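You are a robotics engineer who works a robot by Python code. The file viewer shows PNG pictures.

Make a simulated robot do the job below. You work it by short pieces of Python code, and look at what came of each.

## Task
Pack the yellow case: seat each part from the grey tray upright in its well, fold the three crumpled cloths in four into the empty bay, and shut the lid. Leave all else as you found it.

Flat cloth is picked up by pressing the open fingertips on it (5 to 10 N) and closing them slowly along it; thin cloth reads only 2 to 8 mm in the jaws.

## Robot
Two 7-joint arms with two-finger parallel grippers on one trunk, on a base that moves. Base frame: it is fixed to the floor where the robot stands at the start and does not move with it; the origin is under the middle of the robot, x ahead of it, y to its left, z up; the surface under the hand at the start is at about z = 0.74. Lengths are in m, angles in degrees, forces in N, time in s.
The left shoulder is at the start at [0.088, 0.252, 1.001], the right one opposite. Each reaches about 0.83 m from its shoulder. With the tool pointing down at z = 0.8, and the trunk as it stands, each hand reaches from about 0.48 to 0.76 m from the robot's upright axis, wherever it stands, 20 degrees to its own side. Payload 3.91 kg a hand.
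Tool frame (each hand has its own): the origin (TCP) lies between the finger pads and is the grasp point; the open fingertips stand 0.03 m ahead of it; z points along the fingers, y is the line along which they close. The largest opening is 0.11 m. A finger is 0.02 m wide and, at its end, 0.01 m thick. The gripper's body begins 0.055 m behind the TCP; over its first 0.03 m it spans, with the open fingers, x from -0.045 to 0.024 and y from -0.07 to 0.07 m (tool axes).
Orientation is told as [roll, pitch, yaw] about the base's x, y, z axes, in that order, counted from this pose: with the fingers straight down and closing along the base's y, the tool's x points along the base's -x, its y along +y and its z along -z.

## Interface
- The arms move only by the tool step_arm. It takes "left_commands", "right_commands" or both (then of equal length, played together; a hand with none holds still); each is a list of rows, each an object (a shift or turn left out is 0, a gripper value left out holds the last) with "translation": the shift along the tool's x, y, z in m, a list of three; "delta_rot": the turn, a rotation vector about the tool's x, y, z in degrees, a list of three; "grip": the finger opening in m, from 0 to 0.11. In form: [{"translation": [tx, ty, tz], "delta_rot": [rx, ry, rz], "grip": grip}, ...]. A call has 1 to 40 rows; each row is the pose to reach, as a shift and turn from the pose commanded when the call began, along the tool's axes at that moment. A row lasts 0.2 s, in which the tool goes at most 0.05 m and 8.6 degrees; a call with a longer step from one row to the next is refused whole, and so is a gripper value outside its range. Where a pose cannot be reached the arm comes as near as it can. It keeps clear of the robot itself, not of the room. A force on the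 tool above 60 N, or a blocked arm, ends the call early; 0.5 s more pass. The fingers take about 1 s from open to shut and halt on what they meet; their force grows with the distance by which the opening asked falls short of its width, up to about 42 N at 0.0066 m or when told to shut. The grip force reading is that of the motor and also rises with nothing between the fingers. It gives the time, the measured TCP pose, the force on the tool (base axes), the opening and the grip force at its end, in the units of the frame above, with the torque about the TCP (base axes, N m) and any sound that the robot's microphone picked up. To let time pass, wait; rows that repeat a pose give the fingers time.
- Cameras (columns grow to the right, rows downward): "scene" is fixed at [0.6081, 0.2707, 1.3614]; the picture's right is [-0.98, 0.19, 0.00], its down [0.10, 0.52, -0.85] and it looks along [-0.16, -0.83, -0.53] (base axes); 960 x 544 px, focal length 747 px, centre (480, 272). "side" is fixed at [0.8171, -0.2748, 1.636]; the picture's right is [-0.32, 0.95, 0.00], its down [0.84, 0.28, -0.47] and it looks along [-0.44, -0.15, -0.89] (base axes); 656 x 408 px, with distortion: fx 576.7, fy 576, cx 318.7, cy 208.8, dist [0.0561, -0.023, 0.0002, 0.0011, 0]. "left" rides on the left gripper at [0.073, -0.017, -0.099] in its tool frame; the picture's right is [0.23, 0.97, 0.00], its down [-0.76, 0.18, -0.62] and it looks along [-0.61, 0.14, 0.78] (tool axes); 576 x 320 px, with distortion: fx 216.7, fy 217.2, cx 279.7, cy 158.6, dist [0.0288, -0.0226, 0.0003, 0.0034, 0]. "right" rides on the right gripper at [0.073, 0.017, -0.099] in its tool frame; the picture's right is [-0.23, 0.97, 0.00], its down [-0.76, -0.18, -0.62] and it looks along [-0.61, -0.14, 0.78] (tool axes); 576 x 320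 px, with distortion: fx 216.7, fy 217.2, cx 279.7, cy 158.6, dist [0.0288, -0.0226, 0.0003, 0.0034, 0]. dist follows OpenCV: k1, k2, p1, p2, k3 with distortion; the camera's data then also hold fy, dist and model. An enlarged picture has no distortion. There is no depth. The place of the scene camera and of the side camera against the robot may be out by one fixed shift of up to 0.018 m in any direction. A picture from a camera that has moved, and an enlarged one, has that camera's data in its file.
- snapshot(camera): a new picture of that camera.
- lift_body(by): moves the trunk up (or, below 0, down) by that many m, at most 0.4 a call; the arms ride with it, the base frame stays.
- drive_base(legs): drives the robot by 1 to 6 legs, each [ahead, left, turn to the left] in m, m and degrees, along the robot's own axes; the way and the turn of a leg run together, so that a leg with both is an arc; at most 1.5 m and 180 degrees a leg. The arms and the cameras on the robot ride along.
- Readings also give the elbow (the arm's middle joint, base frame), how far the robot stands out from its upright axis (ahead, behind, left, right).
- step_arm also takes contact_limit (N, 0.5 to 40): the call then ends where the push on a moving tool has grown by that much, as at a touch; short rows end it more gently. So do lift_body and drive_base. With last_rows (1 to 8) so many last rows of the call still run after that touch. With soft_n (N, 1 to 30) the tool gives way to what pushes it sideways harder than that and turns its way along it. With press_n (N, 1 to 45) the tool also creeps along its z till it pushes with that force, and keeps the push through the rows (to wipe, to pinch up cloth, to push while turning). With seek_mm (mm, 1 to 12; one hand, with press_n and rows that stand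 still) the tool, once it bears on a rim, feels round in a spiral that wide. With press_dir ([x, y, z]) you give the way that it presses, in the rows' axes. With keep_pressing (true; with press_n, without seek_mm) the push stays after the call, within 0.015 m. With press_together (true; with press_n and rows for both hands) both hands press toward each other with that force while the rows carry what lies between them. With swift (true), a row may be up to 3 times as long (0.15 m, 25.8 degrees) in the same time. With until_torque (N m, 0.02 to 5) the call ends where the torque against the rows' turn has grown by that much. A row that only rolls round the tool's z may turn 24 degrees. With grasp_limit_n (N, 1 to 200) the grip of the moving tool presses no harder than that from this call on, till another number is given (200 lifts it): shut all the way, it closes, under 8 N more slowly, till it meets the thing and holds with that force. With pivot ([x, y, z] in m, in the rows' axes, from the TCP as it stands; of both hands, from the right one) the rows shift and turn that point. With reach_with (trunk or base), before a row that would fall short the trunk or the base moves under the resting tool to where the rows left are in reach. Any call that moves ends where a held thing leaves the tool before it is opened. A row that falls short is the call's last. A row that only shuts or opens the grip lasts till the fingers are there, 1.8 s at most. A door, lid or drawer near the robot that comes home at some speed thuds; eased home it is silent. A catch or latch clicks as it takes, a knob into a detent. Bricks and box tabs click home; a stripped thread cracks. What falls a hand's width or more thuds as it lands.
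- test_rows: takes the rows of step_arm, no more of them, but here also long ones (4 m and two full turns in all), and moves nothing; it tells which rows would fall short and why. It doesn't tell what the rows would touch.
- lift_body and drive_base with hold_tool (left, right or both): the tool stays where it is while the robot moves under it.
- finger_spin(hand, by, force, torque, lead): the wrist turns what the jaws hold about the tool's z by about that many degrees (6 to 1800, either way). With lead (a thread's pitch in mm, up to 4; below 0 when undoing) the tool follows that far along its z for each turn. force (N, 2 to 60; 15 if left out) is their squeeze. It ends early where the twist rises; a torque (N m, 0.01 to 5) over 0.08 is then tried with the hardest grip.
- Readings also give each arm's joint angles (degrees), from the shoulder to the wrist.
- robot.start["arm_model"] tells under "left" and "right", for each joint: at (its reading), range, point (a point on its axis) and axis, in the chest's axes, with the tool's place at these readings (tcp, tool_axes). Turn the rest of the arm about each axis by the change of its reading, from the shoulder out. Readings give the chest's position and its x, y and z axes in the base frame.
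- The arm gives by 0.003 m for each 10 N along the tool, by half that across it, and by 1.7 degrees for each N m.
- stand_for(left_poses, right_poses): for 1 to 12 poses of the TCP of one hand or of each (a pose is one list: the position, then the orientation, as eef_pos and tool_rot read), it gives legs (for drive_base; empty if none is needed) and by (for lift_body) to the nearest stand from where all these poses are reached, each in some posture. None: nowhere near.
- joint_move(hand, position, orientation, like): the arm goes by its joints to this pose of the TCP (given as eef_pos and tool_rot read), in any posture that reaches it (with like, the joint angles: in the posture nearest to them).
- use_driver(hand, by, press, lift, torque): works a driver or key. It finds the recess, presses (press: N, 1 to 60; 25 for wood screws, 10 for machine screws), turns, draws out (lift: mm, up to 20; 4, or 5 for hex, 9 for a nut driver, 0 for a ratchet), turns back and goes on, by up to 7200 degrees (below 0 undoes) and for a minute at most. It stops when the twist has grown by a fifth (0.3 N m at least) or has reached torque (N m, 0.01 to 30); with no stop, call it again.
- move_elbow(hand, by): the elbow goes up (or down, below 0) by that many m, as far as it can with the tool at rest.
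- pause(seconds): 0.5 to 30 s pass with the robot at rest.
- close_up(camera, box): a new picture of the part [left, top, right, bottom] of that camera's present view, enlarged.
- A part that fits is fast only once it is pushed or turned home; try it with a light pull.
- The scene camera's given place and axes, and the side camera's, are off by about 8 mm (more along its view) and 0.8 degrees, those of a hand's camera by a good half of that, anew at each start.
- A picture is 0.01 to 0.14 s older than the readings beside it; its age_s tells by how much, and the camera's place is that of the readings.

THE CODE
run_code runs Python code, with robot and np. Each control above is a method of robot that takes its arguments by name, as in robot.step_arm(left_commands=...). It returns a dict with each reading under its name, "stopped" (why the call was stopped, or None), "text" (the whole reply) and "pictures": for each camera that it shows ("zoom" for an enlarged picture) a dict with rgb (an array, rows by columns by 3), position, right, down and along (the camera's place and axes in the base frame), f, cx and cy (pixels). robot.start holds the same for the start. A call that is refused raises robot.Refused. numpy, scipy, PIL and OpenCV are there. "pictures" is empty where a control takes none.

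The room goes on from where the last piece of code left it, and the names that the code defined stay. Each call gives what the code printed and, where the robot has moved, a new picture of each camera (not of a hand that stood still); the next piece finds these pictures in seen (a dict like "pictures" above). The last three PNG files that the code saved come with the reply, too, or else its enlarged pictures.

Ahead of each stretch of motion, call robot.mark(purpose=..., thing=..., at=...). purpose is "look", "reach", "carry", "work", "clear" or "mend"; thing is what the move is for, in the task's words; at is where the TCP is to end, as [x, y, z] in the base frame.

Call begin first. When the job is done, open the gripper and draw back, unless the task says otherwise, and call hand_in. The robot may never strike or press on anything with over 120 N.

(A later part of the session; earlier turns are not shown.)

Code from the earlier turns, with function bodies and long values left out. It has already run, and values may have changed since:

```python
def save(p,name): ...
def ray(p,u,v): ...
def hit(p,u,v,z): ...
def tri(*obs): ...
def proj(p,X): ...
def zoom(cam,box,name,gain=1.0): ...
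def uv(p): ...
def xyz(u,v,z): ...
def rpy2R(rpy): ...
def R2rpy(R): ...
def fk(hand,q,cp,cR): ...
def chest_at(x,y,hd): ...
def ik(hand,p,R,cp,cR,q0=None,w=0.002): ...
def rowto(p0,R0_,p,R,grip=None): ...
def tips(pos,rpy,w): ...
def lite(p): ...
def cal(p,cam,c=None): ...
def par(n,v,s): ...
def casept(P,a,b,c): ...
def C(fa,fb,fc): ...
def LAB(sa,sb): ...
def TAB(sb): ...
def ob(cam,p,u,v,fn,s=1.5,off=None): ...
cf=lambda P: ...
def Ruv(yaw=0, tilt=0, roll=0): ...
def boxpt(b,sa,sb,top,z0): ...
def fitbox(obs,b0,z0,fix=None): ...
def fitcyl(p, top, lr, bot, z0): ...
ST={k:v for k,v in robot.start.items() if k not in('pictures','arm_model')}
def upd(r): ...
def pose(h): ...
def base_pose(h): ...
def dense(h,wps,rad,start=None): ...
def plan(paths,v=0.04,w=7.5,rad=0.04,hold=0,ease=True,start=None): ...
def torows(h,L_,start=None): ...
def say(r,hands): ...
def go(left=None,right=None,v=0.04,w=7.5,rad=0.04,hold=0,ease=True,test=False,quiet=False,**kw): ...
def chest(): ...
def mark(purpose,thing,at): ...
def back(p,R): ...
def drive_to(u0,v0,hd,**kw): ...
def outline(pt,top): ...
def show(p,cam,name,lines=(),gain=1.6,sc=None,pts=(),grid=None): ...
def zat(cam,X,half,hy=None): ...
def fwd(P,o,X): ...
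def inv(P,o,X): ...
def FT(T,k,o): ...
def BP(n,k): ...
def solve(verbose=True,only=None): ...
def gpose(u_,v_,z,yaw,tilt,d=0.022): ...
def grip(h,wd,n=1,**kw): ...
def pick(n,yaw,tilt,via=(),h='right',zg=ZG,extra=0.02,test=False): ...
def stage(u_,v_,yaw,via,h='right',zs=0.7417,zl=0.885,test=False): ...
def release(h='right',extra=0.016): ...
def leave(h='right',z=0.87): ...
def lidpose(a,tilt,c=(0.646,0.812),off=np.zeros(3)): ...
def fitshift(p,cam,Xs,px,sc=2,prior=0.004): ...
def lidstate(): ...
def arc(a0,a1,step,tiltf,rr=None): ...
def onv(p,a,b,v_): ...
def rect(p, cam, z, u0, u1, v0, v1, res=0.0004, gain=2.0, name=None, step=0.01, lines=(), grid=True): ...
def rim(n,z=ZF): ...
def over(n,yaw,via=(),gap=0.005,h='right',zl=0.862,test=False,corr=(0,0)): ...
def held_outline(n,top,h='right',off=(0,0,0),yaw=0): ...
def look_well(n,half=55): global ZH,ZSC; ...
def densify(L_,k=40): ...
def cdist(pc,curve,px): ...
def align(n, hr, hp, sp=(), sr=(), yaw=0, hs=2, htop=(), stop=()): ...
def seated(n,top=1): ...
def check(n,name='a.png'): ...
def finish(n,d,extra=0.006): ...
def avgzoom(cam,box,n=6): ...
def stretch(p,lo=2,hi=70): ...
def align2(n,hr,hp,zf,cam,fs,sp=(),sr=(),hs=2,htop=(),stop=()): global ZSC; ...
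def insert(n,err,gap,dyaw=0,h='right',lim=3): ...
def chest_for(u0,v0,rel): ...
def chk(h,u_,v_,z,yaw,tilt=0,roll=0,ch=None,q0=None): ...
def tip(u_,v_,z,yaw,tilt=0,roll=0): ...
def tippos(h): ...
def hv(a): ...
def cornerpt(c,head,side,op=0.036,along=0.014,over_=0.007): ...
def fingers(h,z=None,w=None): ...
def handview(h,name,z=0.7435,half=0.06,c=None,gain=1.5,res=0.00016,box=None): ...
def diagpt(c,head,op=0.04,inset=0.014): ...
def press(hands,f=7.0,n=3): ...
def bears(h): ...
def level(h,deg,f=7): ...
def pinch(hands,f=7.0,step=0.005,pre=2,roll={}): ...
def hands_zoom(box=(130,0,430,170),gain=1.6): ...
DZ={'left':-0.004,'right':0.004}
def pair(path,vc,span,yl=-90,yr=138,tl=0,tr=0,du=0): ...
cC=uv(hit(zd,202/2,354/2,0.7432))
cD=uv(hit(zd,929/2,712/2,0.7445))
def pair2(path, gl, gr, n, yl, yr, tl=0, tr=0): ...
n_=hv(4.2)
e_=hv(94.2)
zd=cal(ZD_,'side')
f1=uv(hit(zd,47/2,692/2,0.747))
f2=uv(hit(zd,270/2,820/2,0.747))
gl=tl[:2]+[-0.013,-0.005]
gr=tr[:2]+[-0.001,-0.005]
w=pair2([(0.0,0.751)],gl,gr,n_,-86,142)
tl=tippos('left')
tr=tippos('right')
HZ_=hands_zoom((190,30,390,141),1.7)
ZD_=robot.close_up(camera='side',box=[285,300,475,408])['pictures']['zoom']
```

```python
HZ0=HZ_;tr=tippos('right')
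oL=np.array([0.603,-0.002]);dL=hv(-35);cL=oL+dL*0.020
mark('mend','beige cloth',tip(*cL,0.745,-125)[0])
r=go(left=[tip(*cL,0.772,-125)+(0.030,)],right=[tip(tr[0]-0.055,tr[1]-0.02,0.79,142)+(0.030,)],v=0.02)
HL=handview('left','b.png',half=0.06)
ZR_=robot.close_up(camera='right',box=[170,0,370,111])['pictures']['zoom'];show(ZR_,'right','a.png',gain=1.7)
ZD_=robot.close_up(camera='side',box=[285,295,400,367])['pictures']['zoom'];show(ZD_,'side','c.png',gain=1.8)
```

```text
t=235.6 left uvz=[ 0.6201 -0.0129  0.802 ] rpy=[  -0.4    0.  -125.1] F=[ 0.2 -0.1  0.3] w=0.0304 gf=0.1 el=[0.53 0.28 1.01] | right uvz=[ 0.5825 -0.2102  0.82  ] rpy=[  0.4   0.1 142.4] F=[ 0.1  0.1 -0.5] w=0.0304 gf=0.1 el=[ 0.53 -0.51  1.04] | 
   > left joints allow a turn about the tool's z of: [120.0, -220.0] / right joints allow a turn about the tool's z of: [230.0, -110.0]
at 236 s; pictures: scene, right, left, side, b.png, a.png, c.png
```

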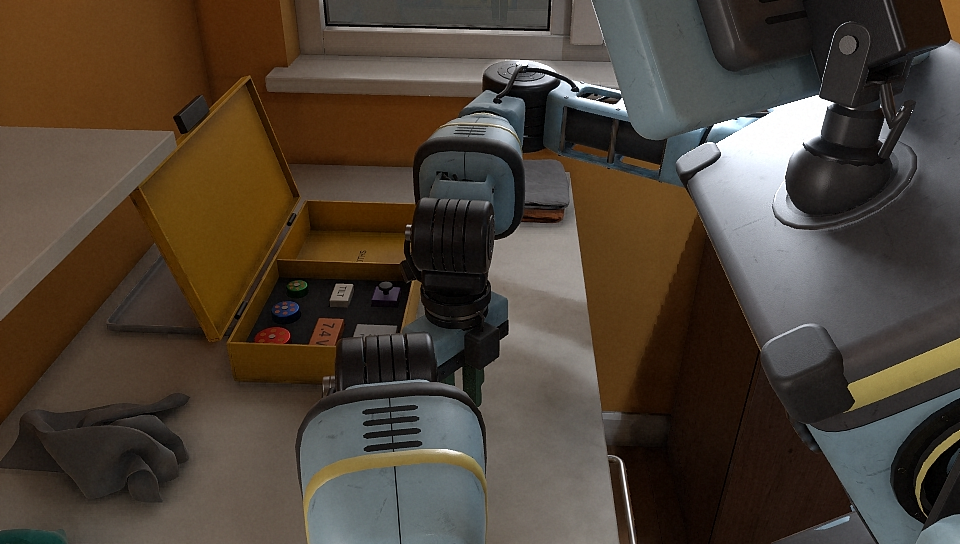

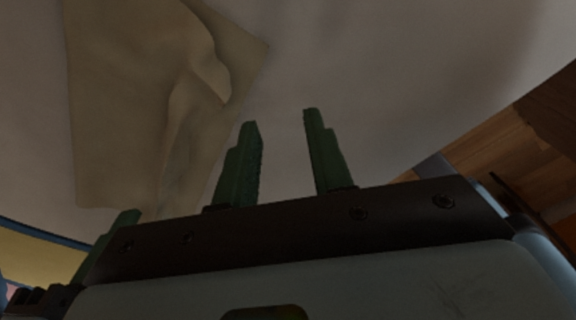

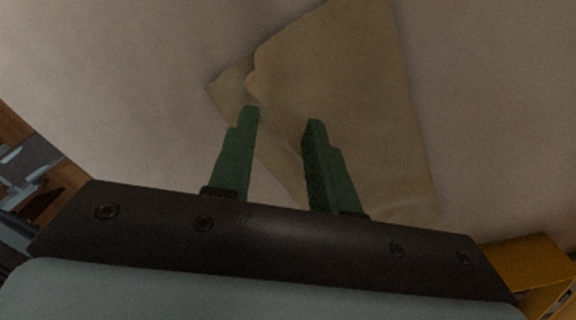

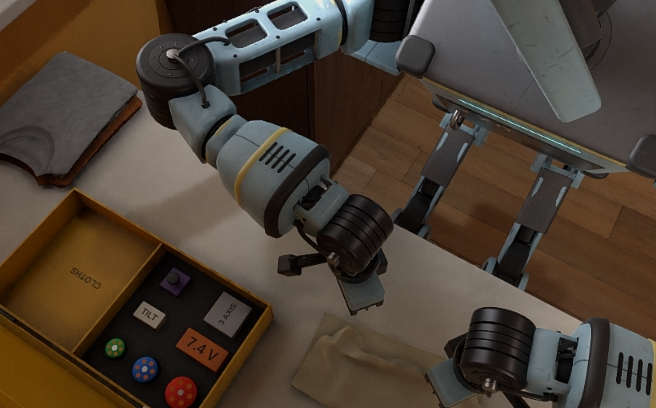

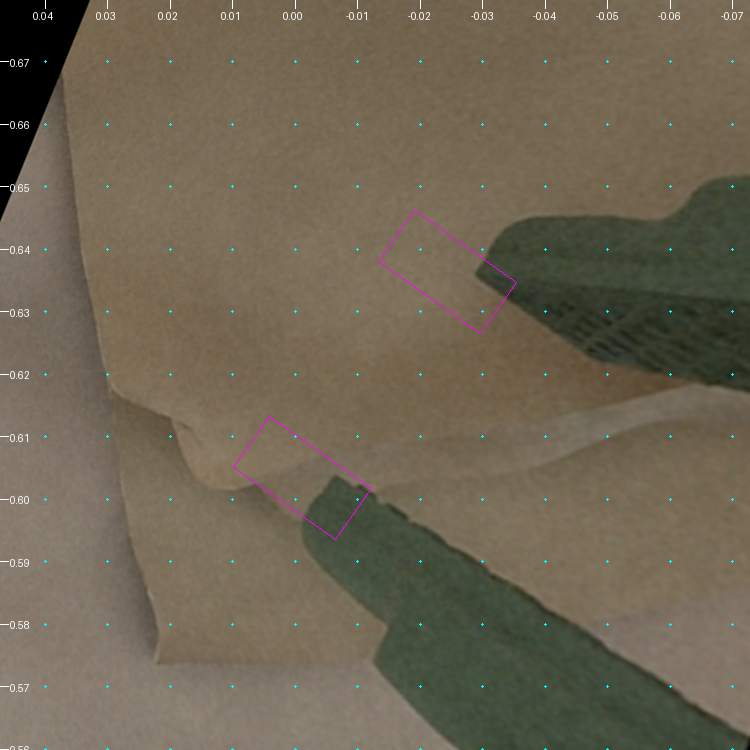

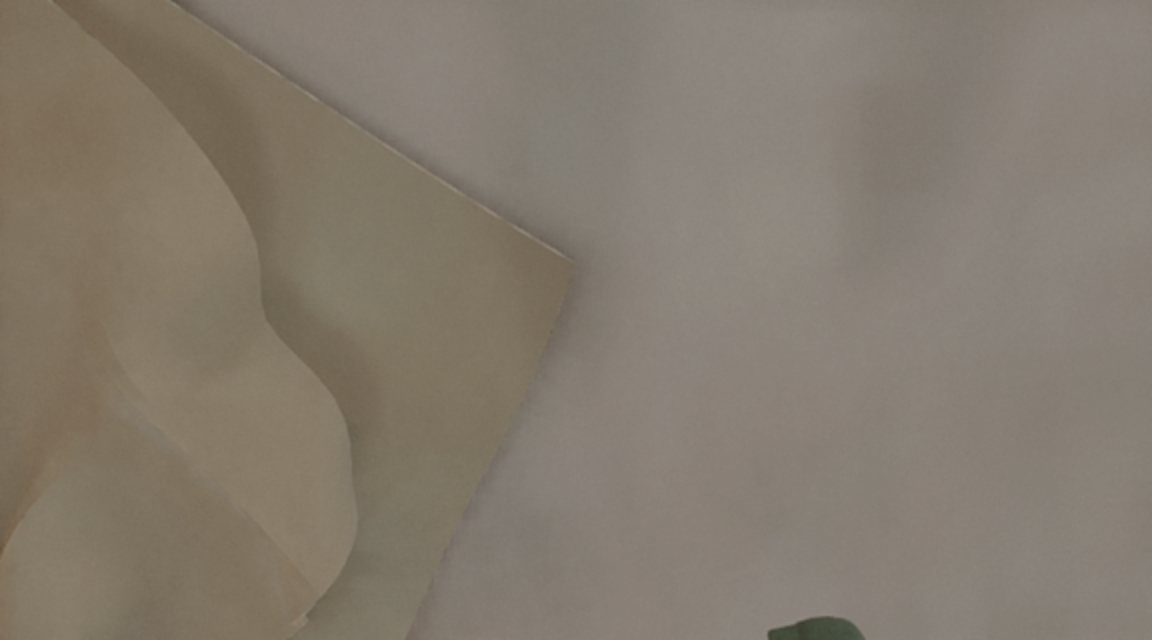

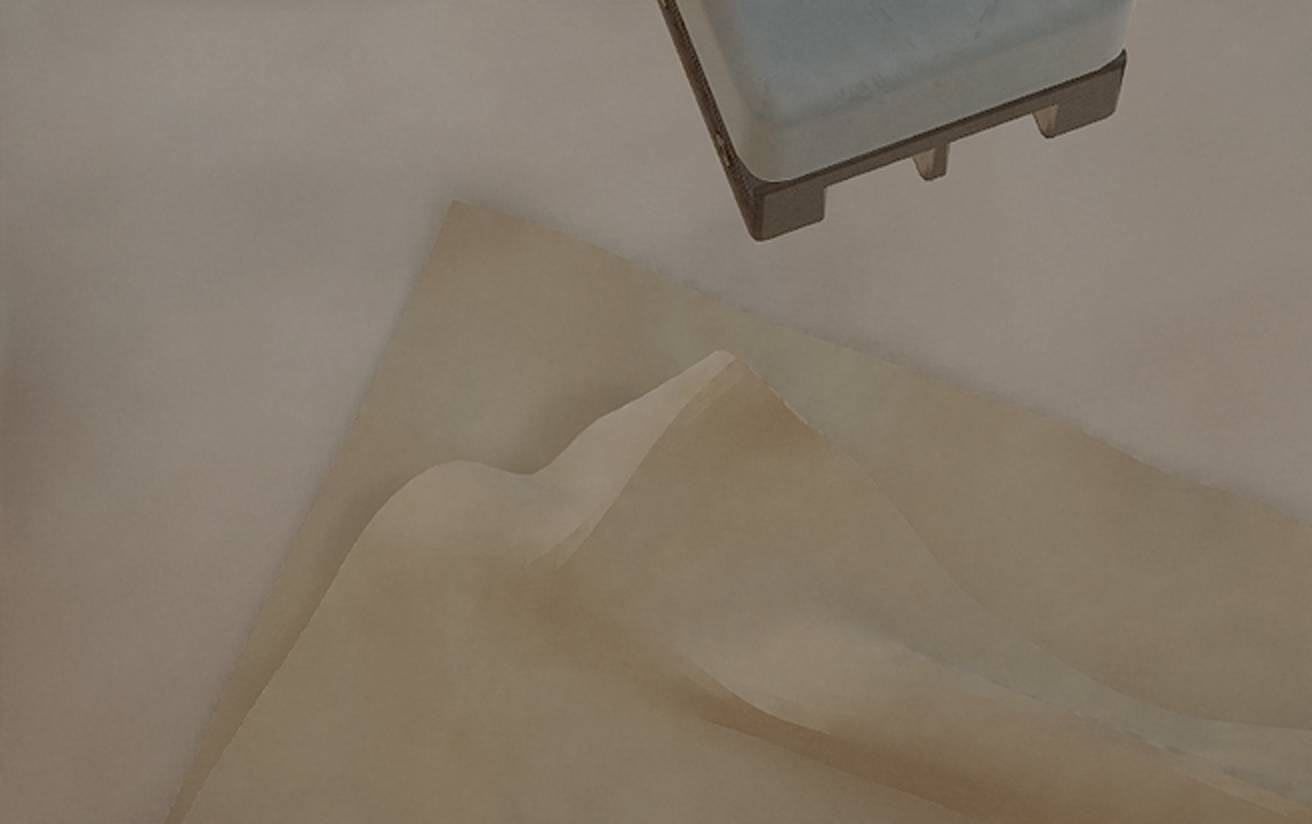

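```python
import inspect
ps=robot.snapshot(camera='side')['pictures']['side'];show(ps,'side','a.png')
pc_=robot.snapshot(camera='scene')['pictures']['scene'];show(pc_,'scene','b.png')
zp=zoom('side',[270,270,520,408],'c.png',1.3)
print(tippos('left'),tippos('right'))
```

```text
[ 0.6199 -0.0128  0.772 ] [ 0.5824 -0.2104  0.79  ]
at 236 s; pictures: a.png, b.png, c.png
```

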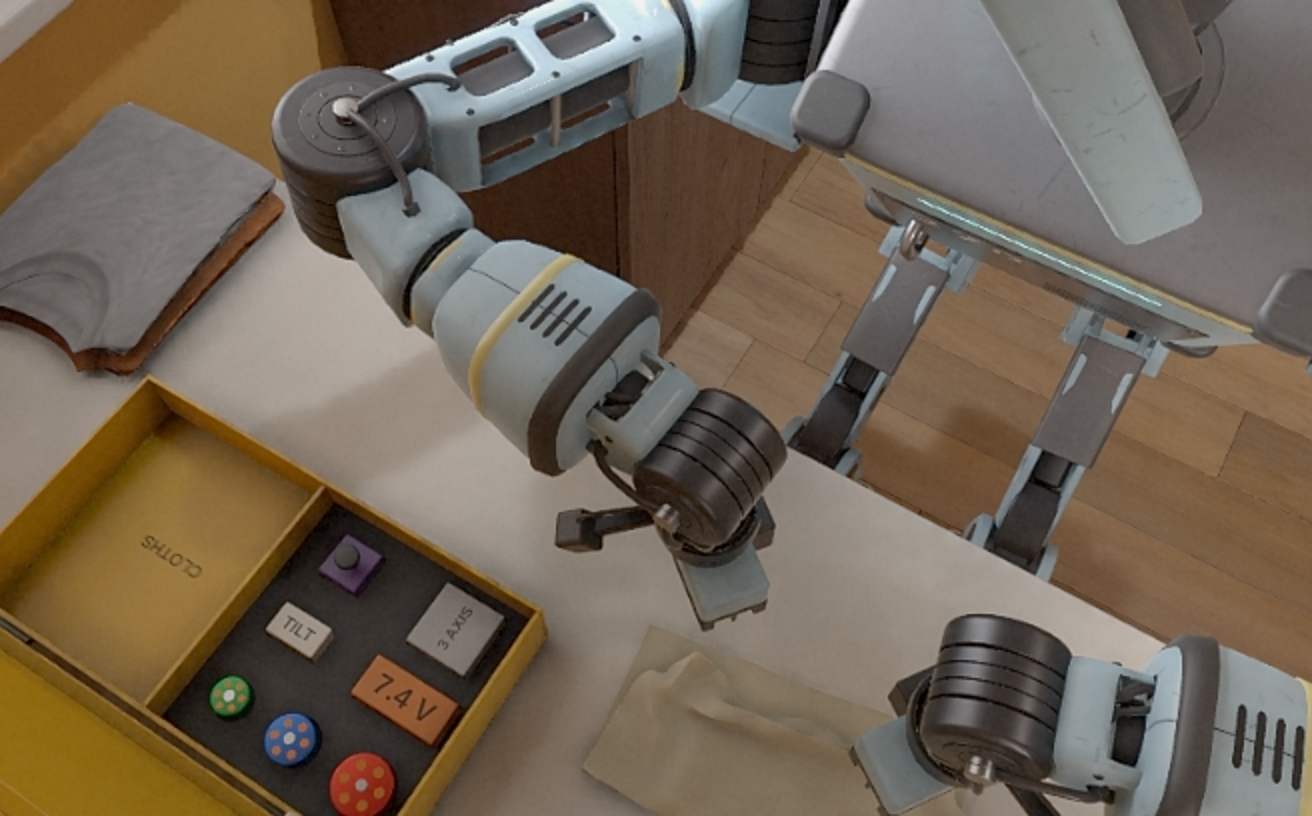

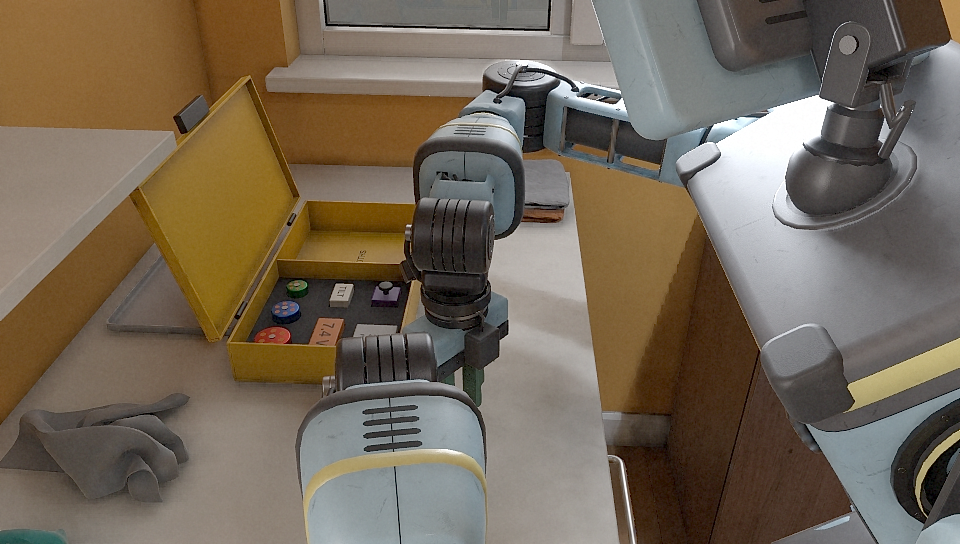

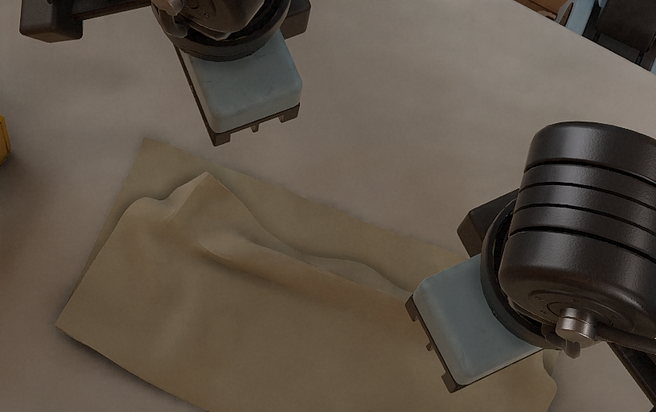

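```python
pl_=robot.snapshot(camera='left')['pictures']['left'];show(pl_,'left','a.png')
pr_=robot.snapshot(camera='right')['pictures']['right'];show(pr_,'right','b.png')
zz=handview('left','c.png',half=0.07)
```

```text
at 236 s; pictures: a.png, b.png, c.png
```

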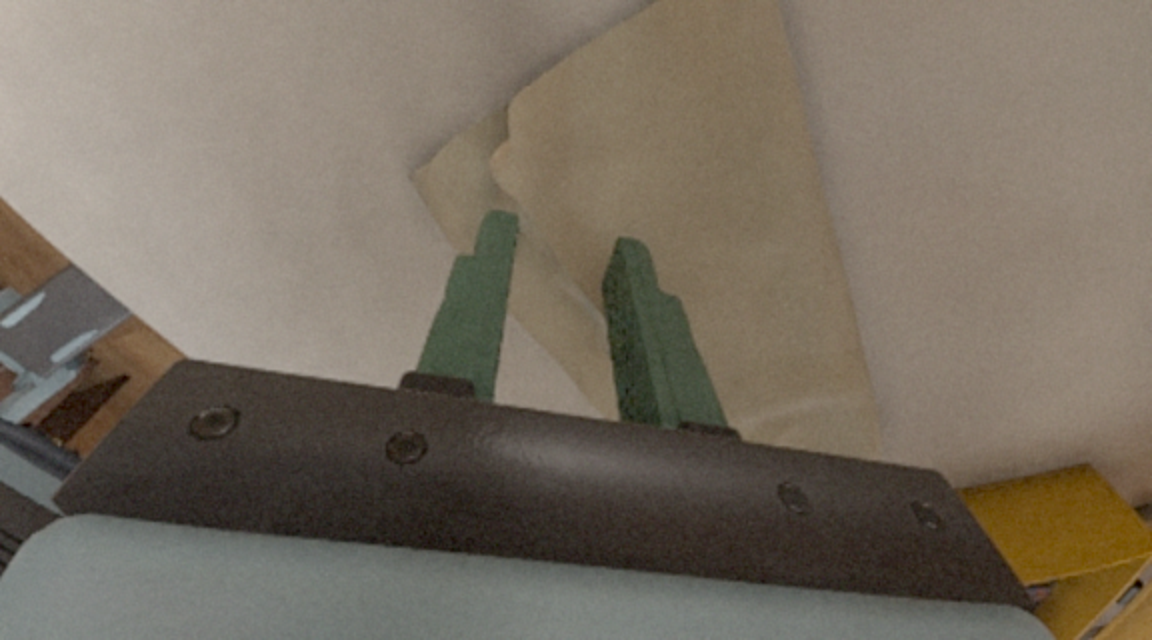

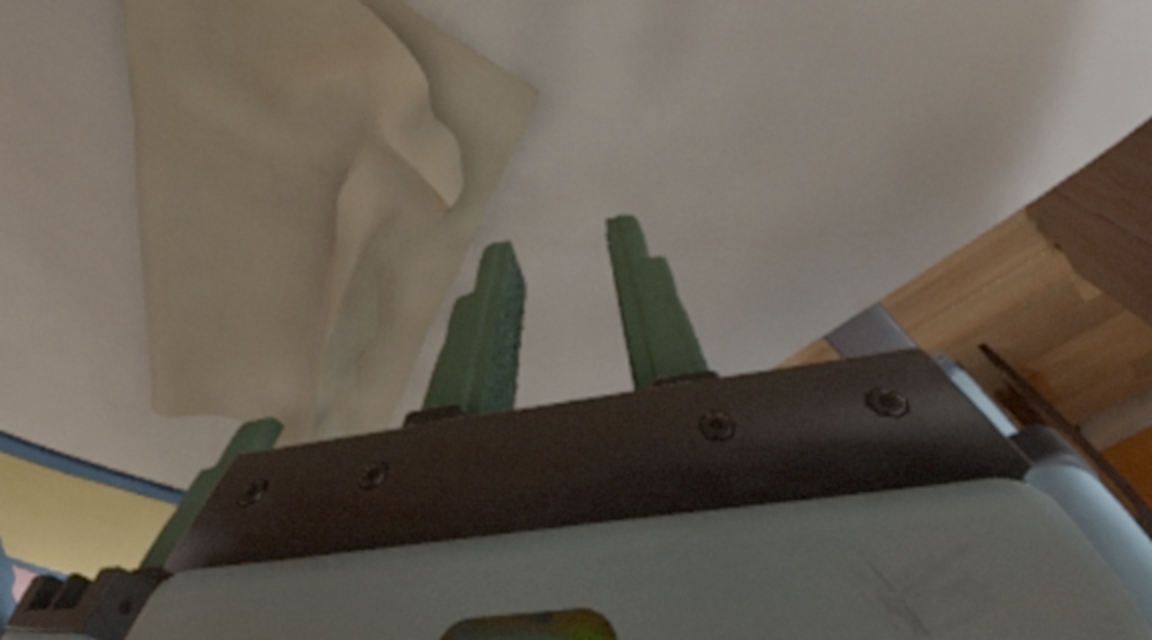

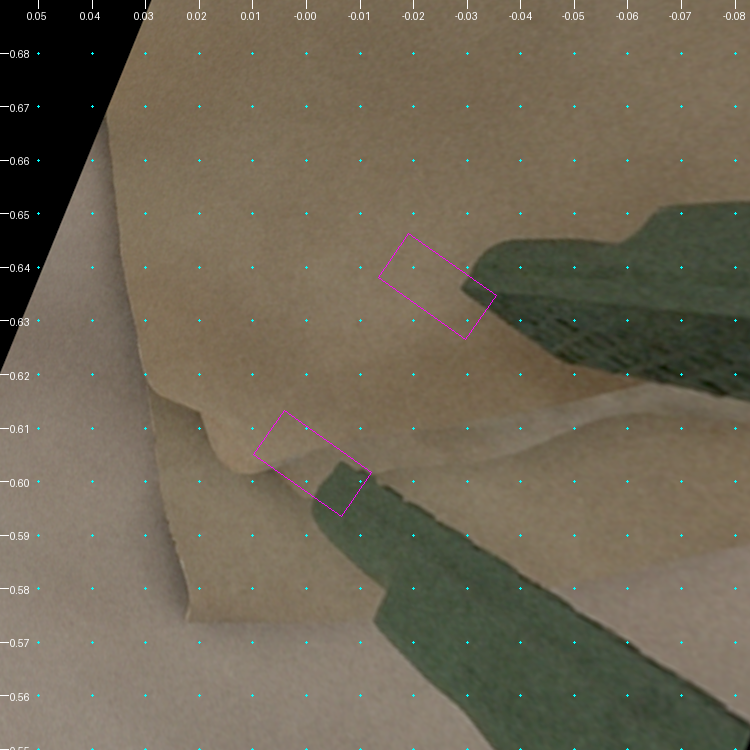

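```python
zs=robot.close_up(camera='side',box=[295,300,395,362])['pictures']['zoom'];show(zs,'side','a.png',gain=1.5)
zr=robot.close_up(camera='right',box=[120,0,320,130])['pictures']['zoom'];show(zr,'right','b.png',gain=1.5)
zl=robot.close_up(camera='left',box=[180,20,360,160])['pictures']['zoom'];show(zl,'left','c.png',gain=1.5)
print(zs['rgb'].shape,zr['rgb'].shape,zl['rgb'].shape)
```

```text
(412, 656, 3) (320, 576, 3) (320, 576, 3)
at 236 s; pictures: a.png, b.png, c.png
```

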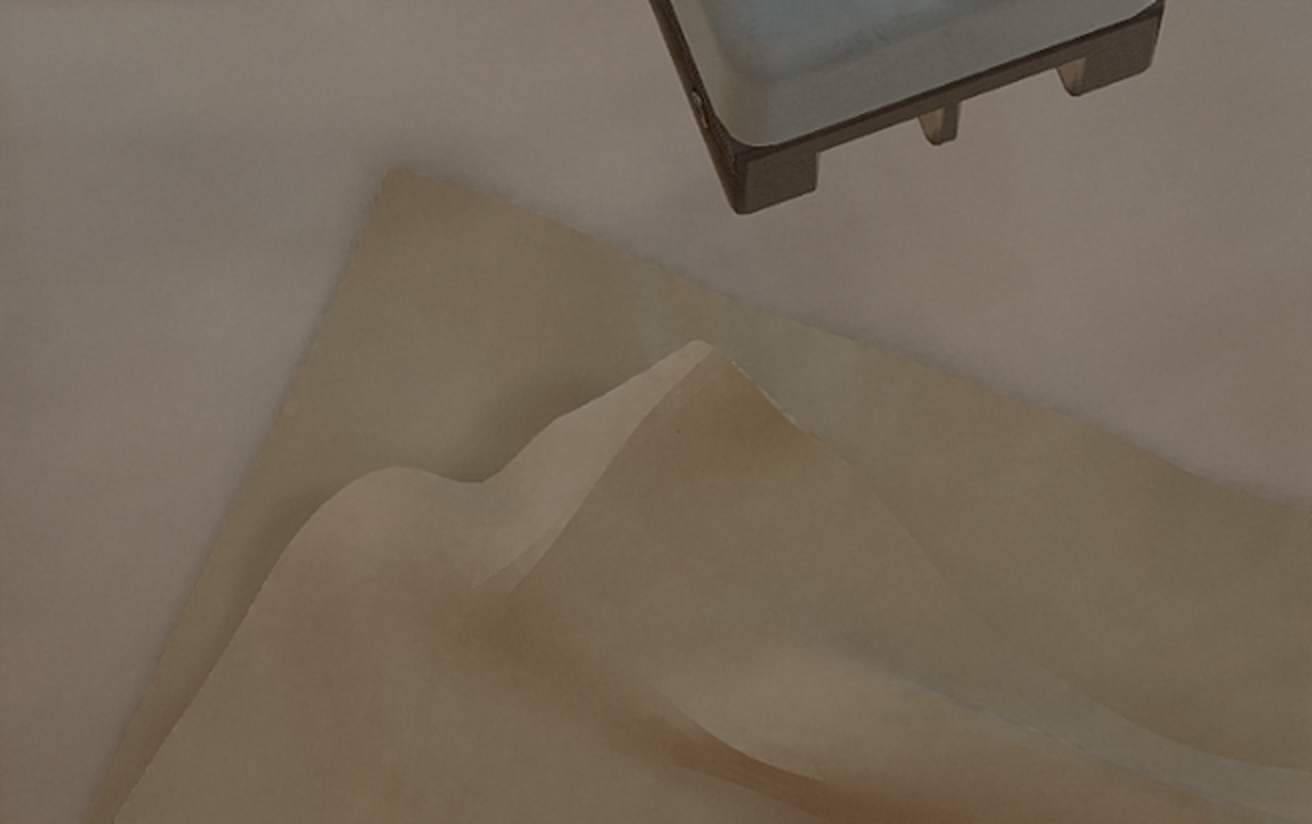

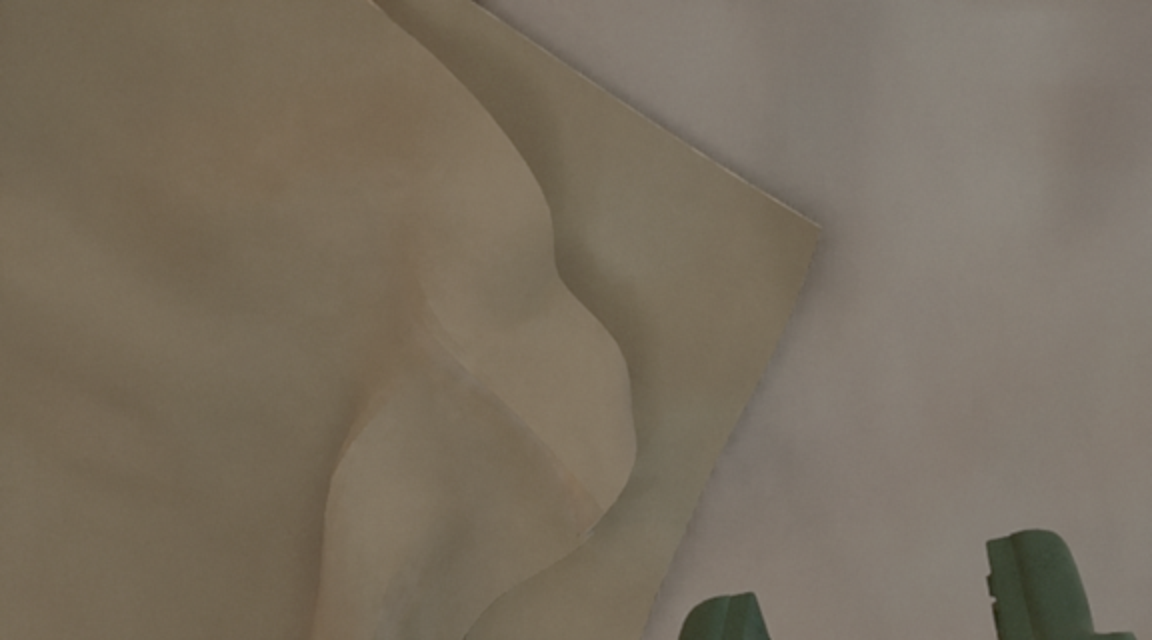

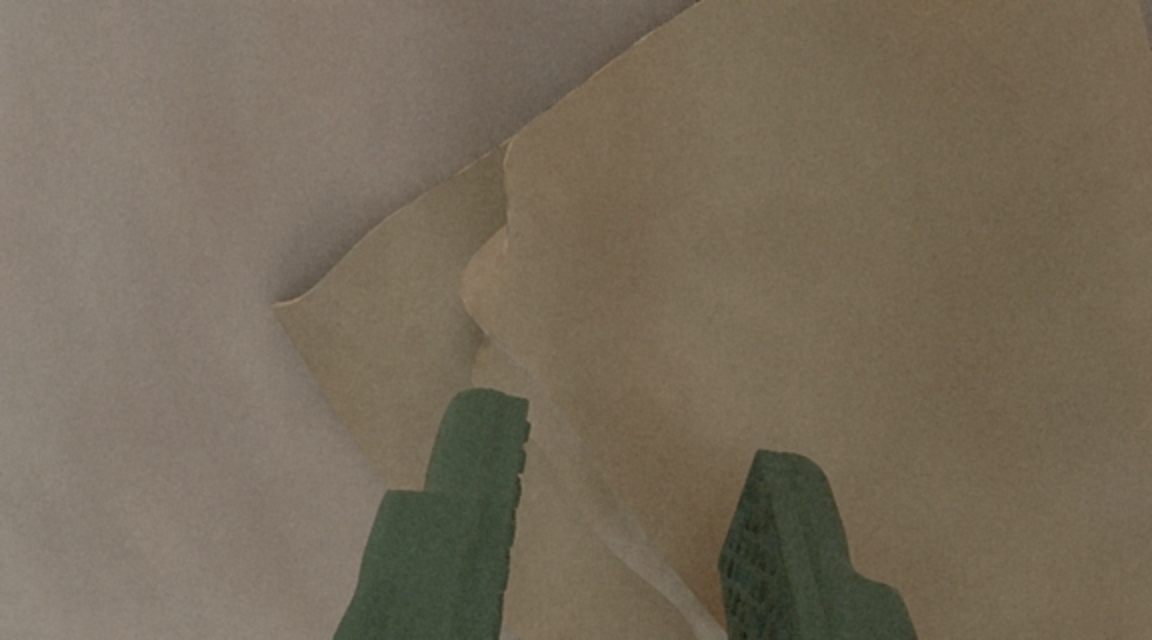

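```python
cs_=cal(zs,'side');cr_=cal(zr,'right')
for nm,a,b in [('botcorner',(392,170),(822,228)),('peak',(705,343),(600,518)),('kink',(480,485),(558,275)),('ridge0',(500,580),(430,310)),('bump',(395,468),(548,195)),('e',(555,420),(625,355))]:
    X,res=tri((cs_,a[0]/2,a[1]/2),(cr_,b[0]/2,b[1]/2));print(nm,uv(X),res, 'side@.745',uv(hit(cs_,a[0]/2,a[1]/2,0.745)),'right@.745',uv(hit(cr_,b[0]/2,b[1]/2,0.745)))
print(uv(cs_['position']),uv(cr_['position']),uv(cal(zl,'left')['position']))
```

```text
botcorner [ 0.6152 -0.2363  0.7426] [0.0019, 0.0019] side@.745 [ 0.6142 -0.2351  0.745 ] right@.745 [ 0.6171 -0.2377  0.745 ]
peak [ 0.6209 -0.19    0.7703] [0.0008, 0.0008] side@.745 [ 0.613  -0.1926  0.745 ] right@.745 [ 0.6196 -0.1772  0.745 ]
kink [ 0.643  -0.2072  0.7463] [0.0015, 0.0015] side@.745 [ 0.6414 -0.2065  0.745 ] right@.745 [ 0.6443 -0.2076  0.745 ]
ridge0 [ 0.6544 -0.1973  0.761 ] [0.0008, 0.0008] side@.745 [ 0.6498 -0.1988  0.745 ] right@.745 [ 0.6572 -0.1908  0.745 ]
bump [ 0.6483 -0.2166  0.7512] [0.0023, 0.0023] side@.745 [ 0.6449 -0.2161  0.745 ] right@.745 [ 0.6507 -0.2163  0.745 ]
e [ 0.6302 -0.2032  0.744 ] [0.0002, 0.0002] side@.745 [ 0.6302 -0.203   0.745 ] right@.745 [ 0.6304 -0.2037  0.745 ]
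[ 0.8589 -0.093   1.6201] [ 0.6332 -0.2675  0.9195] [0.6462 0.0531 0.8945]
at 236 s; pictures: none, as the robot has not moved
```

```python
def outer(h,pt,head,op,z,yaw,roll=0):
    c=np.array(pt)-hv(head)*(op/2+0.005);return tip(c[0],c[1],z+DZ[h],yaw,0,roll)
mark('work','beige cloth',outer('left',(0.604,0.003),145,0.03,0.747,-125)[0])
r=go(left=[outer('left',(0.589,0.010),145,0.03,0.768,-125),outer('left',(0.592,0.008),145,0.03,0.759,-125),outer('left',(0.603,0.003),145,0.03,0.7485,-125)],
     right=[outer('right',(0.610,-0.225),-100,0.03,0.790,155,-1),outer('right',(0.622,-0.222),-100,0.03,0.785,165,-1.5),outer('right',(0.627,-0.220),-100,0.03,0.782,170,-1.8)],v=0.012,w=5,rad=0.005)
press(['left'],4)
zl=robot.close_up(camera='left',box=[170,40,370,160])['pictures']['zoom'];show(zl,'left','a.png',gain=1.5)
zz=handview('right','b.png',half=0.07)
```

```text
t=237.7 left uvz=[ 0.6192 -0.0086  0.774 ] rpy=[   0.    -0.1 -125. ] F=[ 0.3 -0.   0.6] w=0.0296 gf=0.1 el=[0.53 0.28 1.  ] | right uvz=[ 0.6306 -0.2012  0.8165] rpy=[ -1.9   0.1 169.8] F=[-0.2 -0.  -0.3] w=0.0304 gf=0.0 el=[ 0.53 -0.5   1.03] | 
   > left joints allow a turn about the tool's z of: [120.0, -220.0] / right joints allow a turn about the tool's z of: [260.0, -80.0]
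t=238.6 left uvz=[ 0.6192 -0.0087  0.7704] rpy=[   0.    -0.1 -125. ] F=[0.1 0.5 2.6] w=0.0296 gf=0.1 el=[0.53 0.28 0.99] | 
   > left joints allow a turn about the tool's z of: [120.0, -220.0]
left tip z 0.7404000456926013 F tool [ 0.5 -0.2 -2.6] bears at y 0.0174
at 239 s; pictures: scene, right, left, side, a.png, b.png
```

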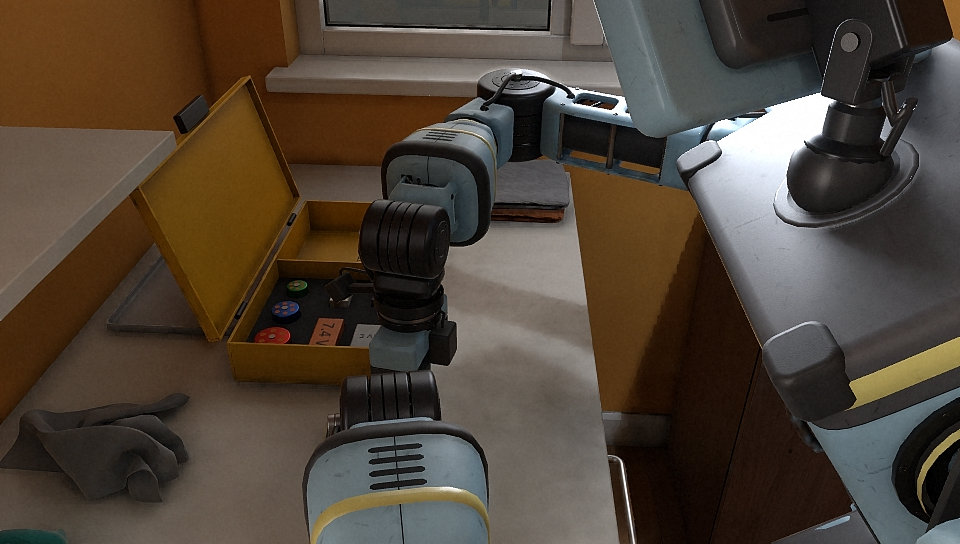

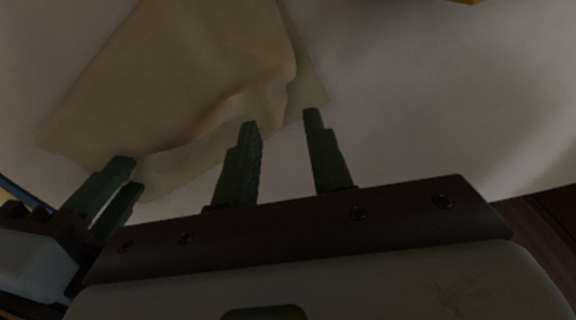

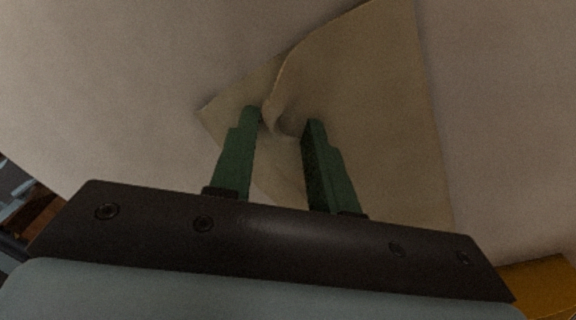

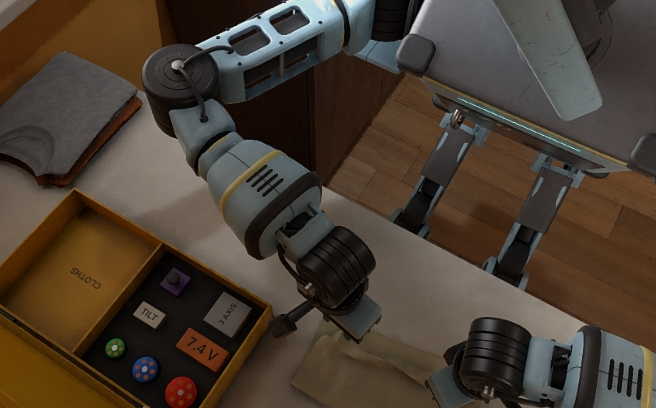

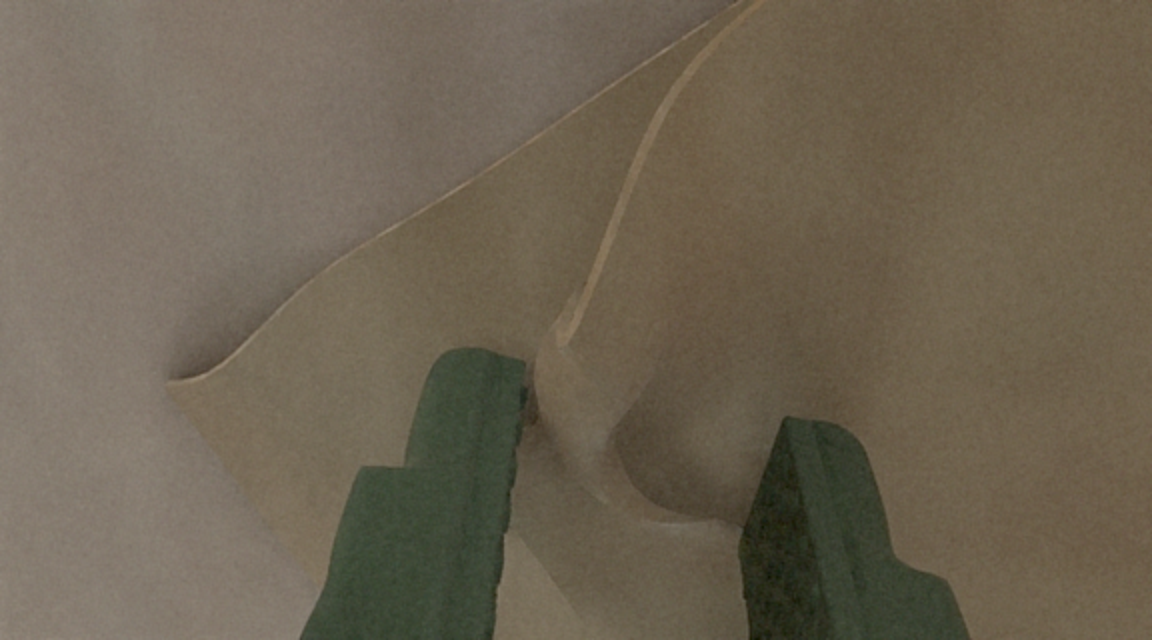

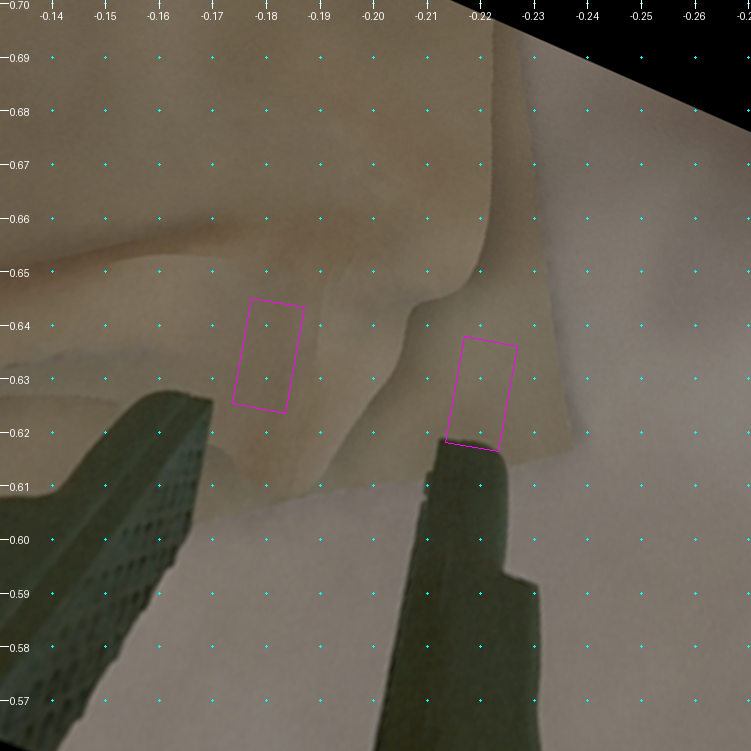

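```python
zr=robot.close_up(camera='right',box=[30,110,230,230])['pictures']['zoom'];show(zr,'right','a.png',gain=1.8)
zs=robot.close_up(camera='side',box=[290,295,470,408])['pictures']['zoom'];show(zs,'side','b.png',gain=1.5)
zl=robot.close_up(camera='left',box=[235,70,335,150])['pictures']['zoom'];show(zl,'left','c.png',gain=1.8)
```

```text
at 239 s; pictures: a.png, b.png, c.png
```

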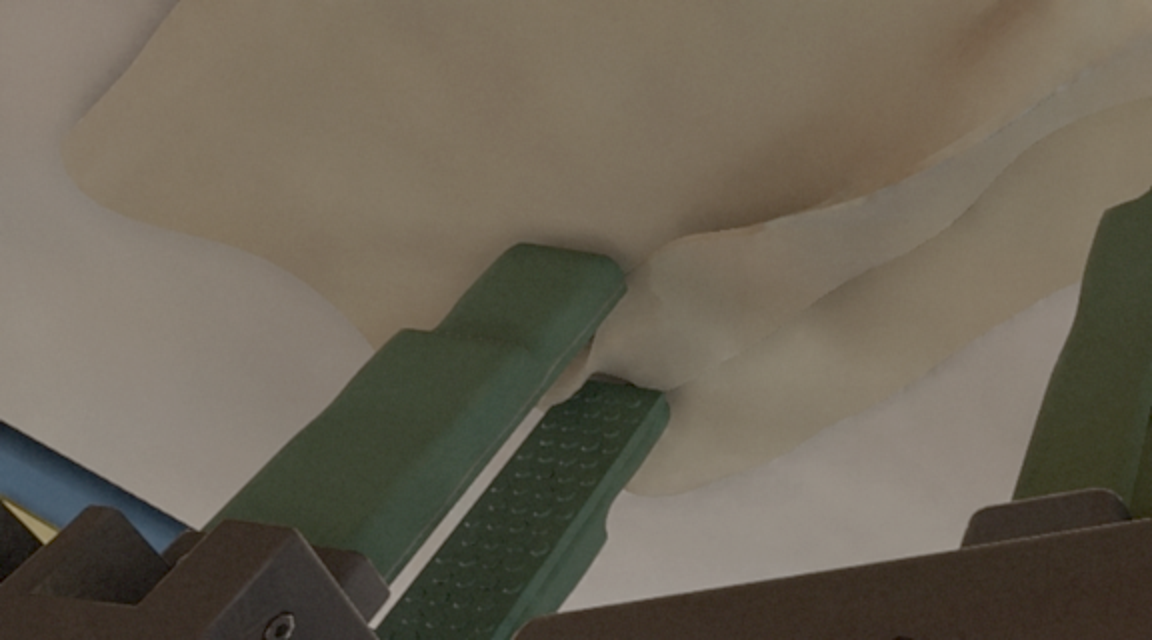

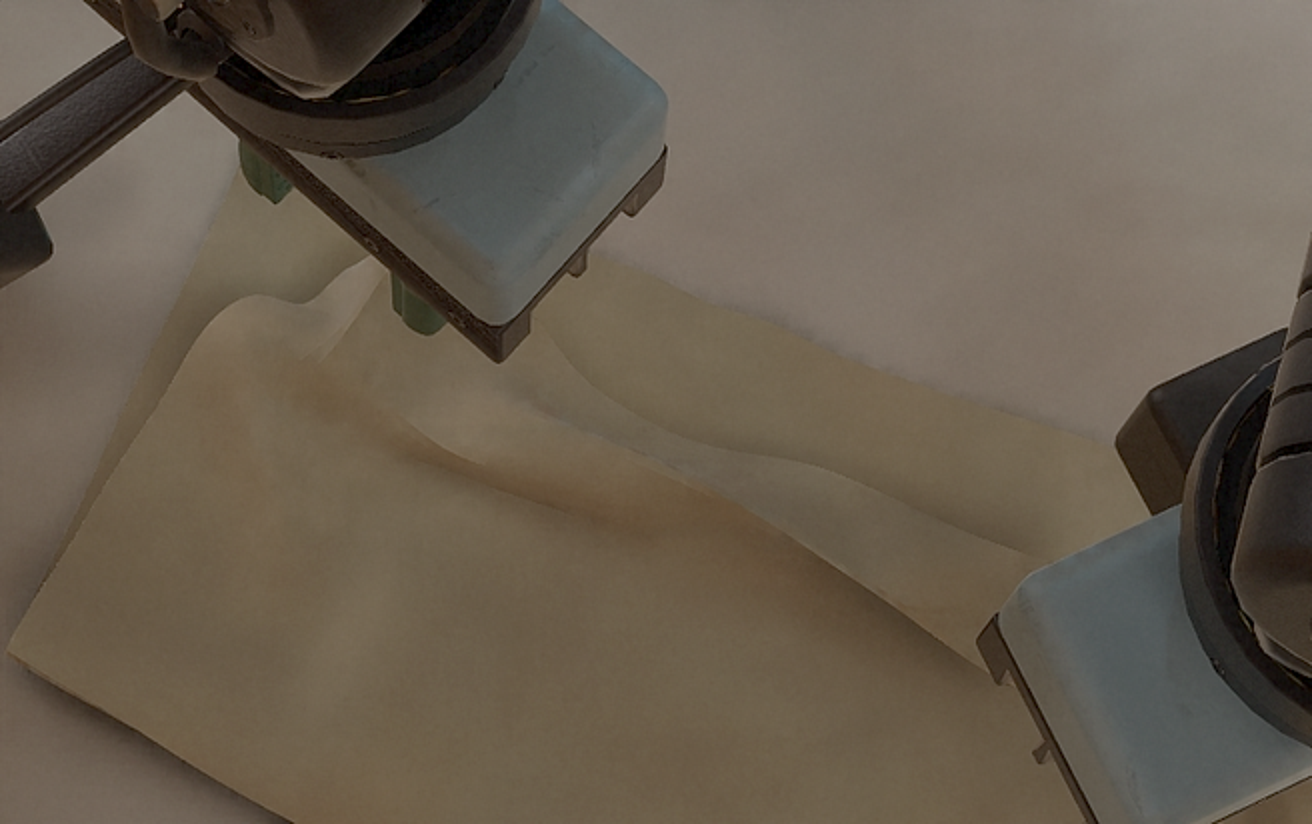

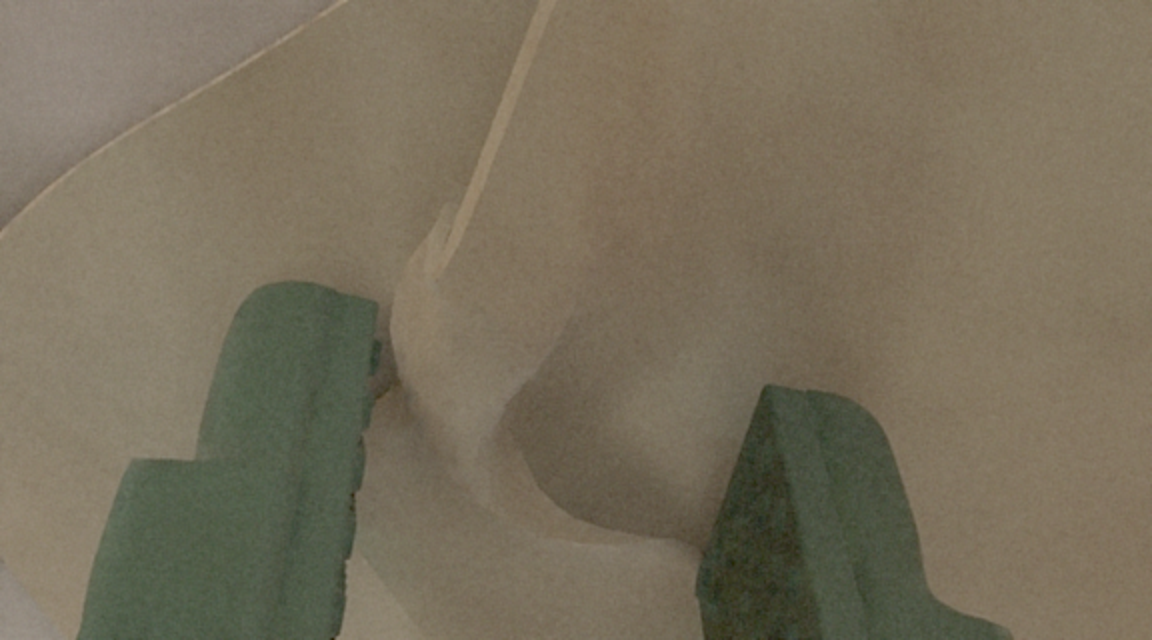

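```python
def unpinch(h,side,dw,f=4,roll=0,step=0.005,pre=2,shift=0.5,**kw):
    # side: sign of tool y on which the outer finger is; the inner finger stays where it is
    w0=max(ST[h+'_gripper_width'],0.0);n=int(round(dw/step));b={'delta_rot':[float(roll),0,0]}
    rows=[dict(b,translation=[0,0,0])]*pre+[dict(b,translation=[0,float(side*shift*step*k),0],grip=float(w0+step*k)) for k in range(1,n+1)]
    r=upd(robot.step_arm(**{h+'_commands':rows},press_n=f,pivot=[0,0,0.03],**kw));say(r,[h]);print('tip',tippos(h),'bears',bears(h));return r
r=unpinch('left',-1,0.012,f=4,roll=-1.5,step=0.004,pre=3)
zl=robot.close_up(camera='left',box=[170,40,370,160])['pictures']['zoom'];show(zl,'left','a.png',gain=1.5)
zr=robot.close_up(camera='right',box=[30,110,230,230])['pictures']['zoom'];show(zr,'right','b.png',gain=1.8)
```

```text
t=240.1 left uvz=[ 0.6136 -0.0056  0.7707] rpy=[   1.6   -0.1 -125.1] F=[ 1.1 -0.8  4.4] w=0.0410 gf=0.0 el=[0.52 0.29 0.99] | 
   > left joints allow a turn about the tool's z of: [120.0, -220.0]
tip [ 0.6143 -0.0061  0.7407] bears (np.float64(-0.02719984559276786), np.float64(-4.360704626199568))
at 240 s; pictures: scene, left, side, a.png, b.png
```

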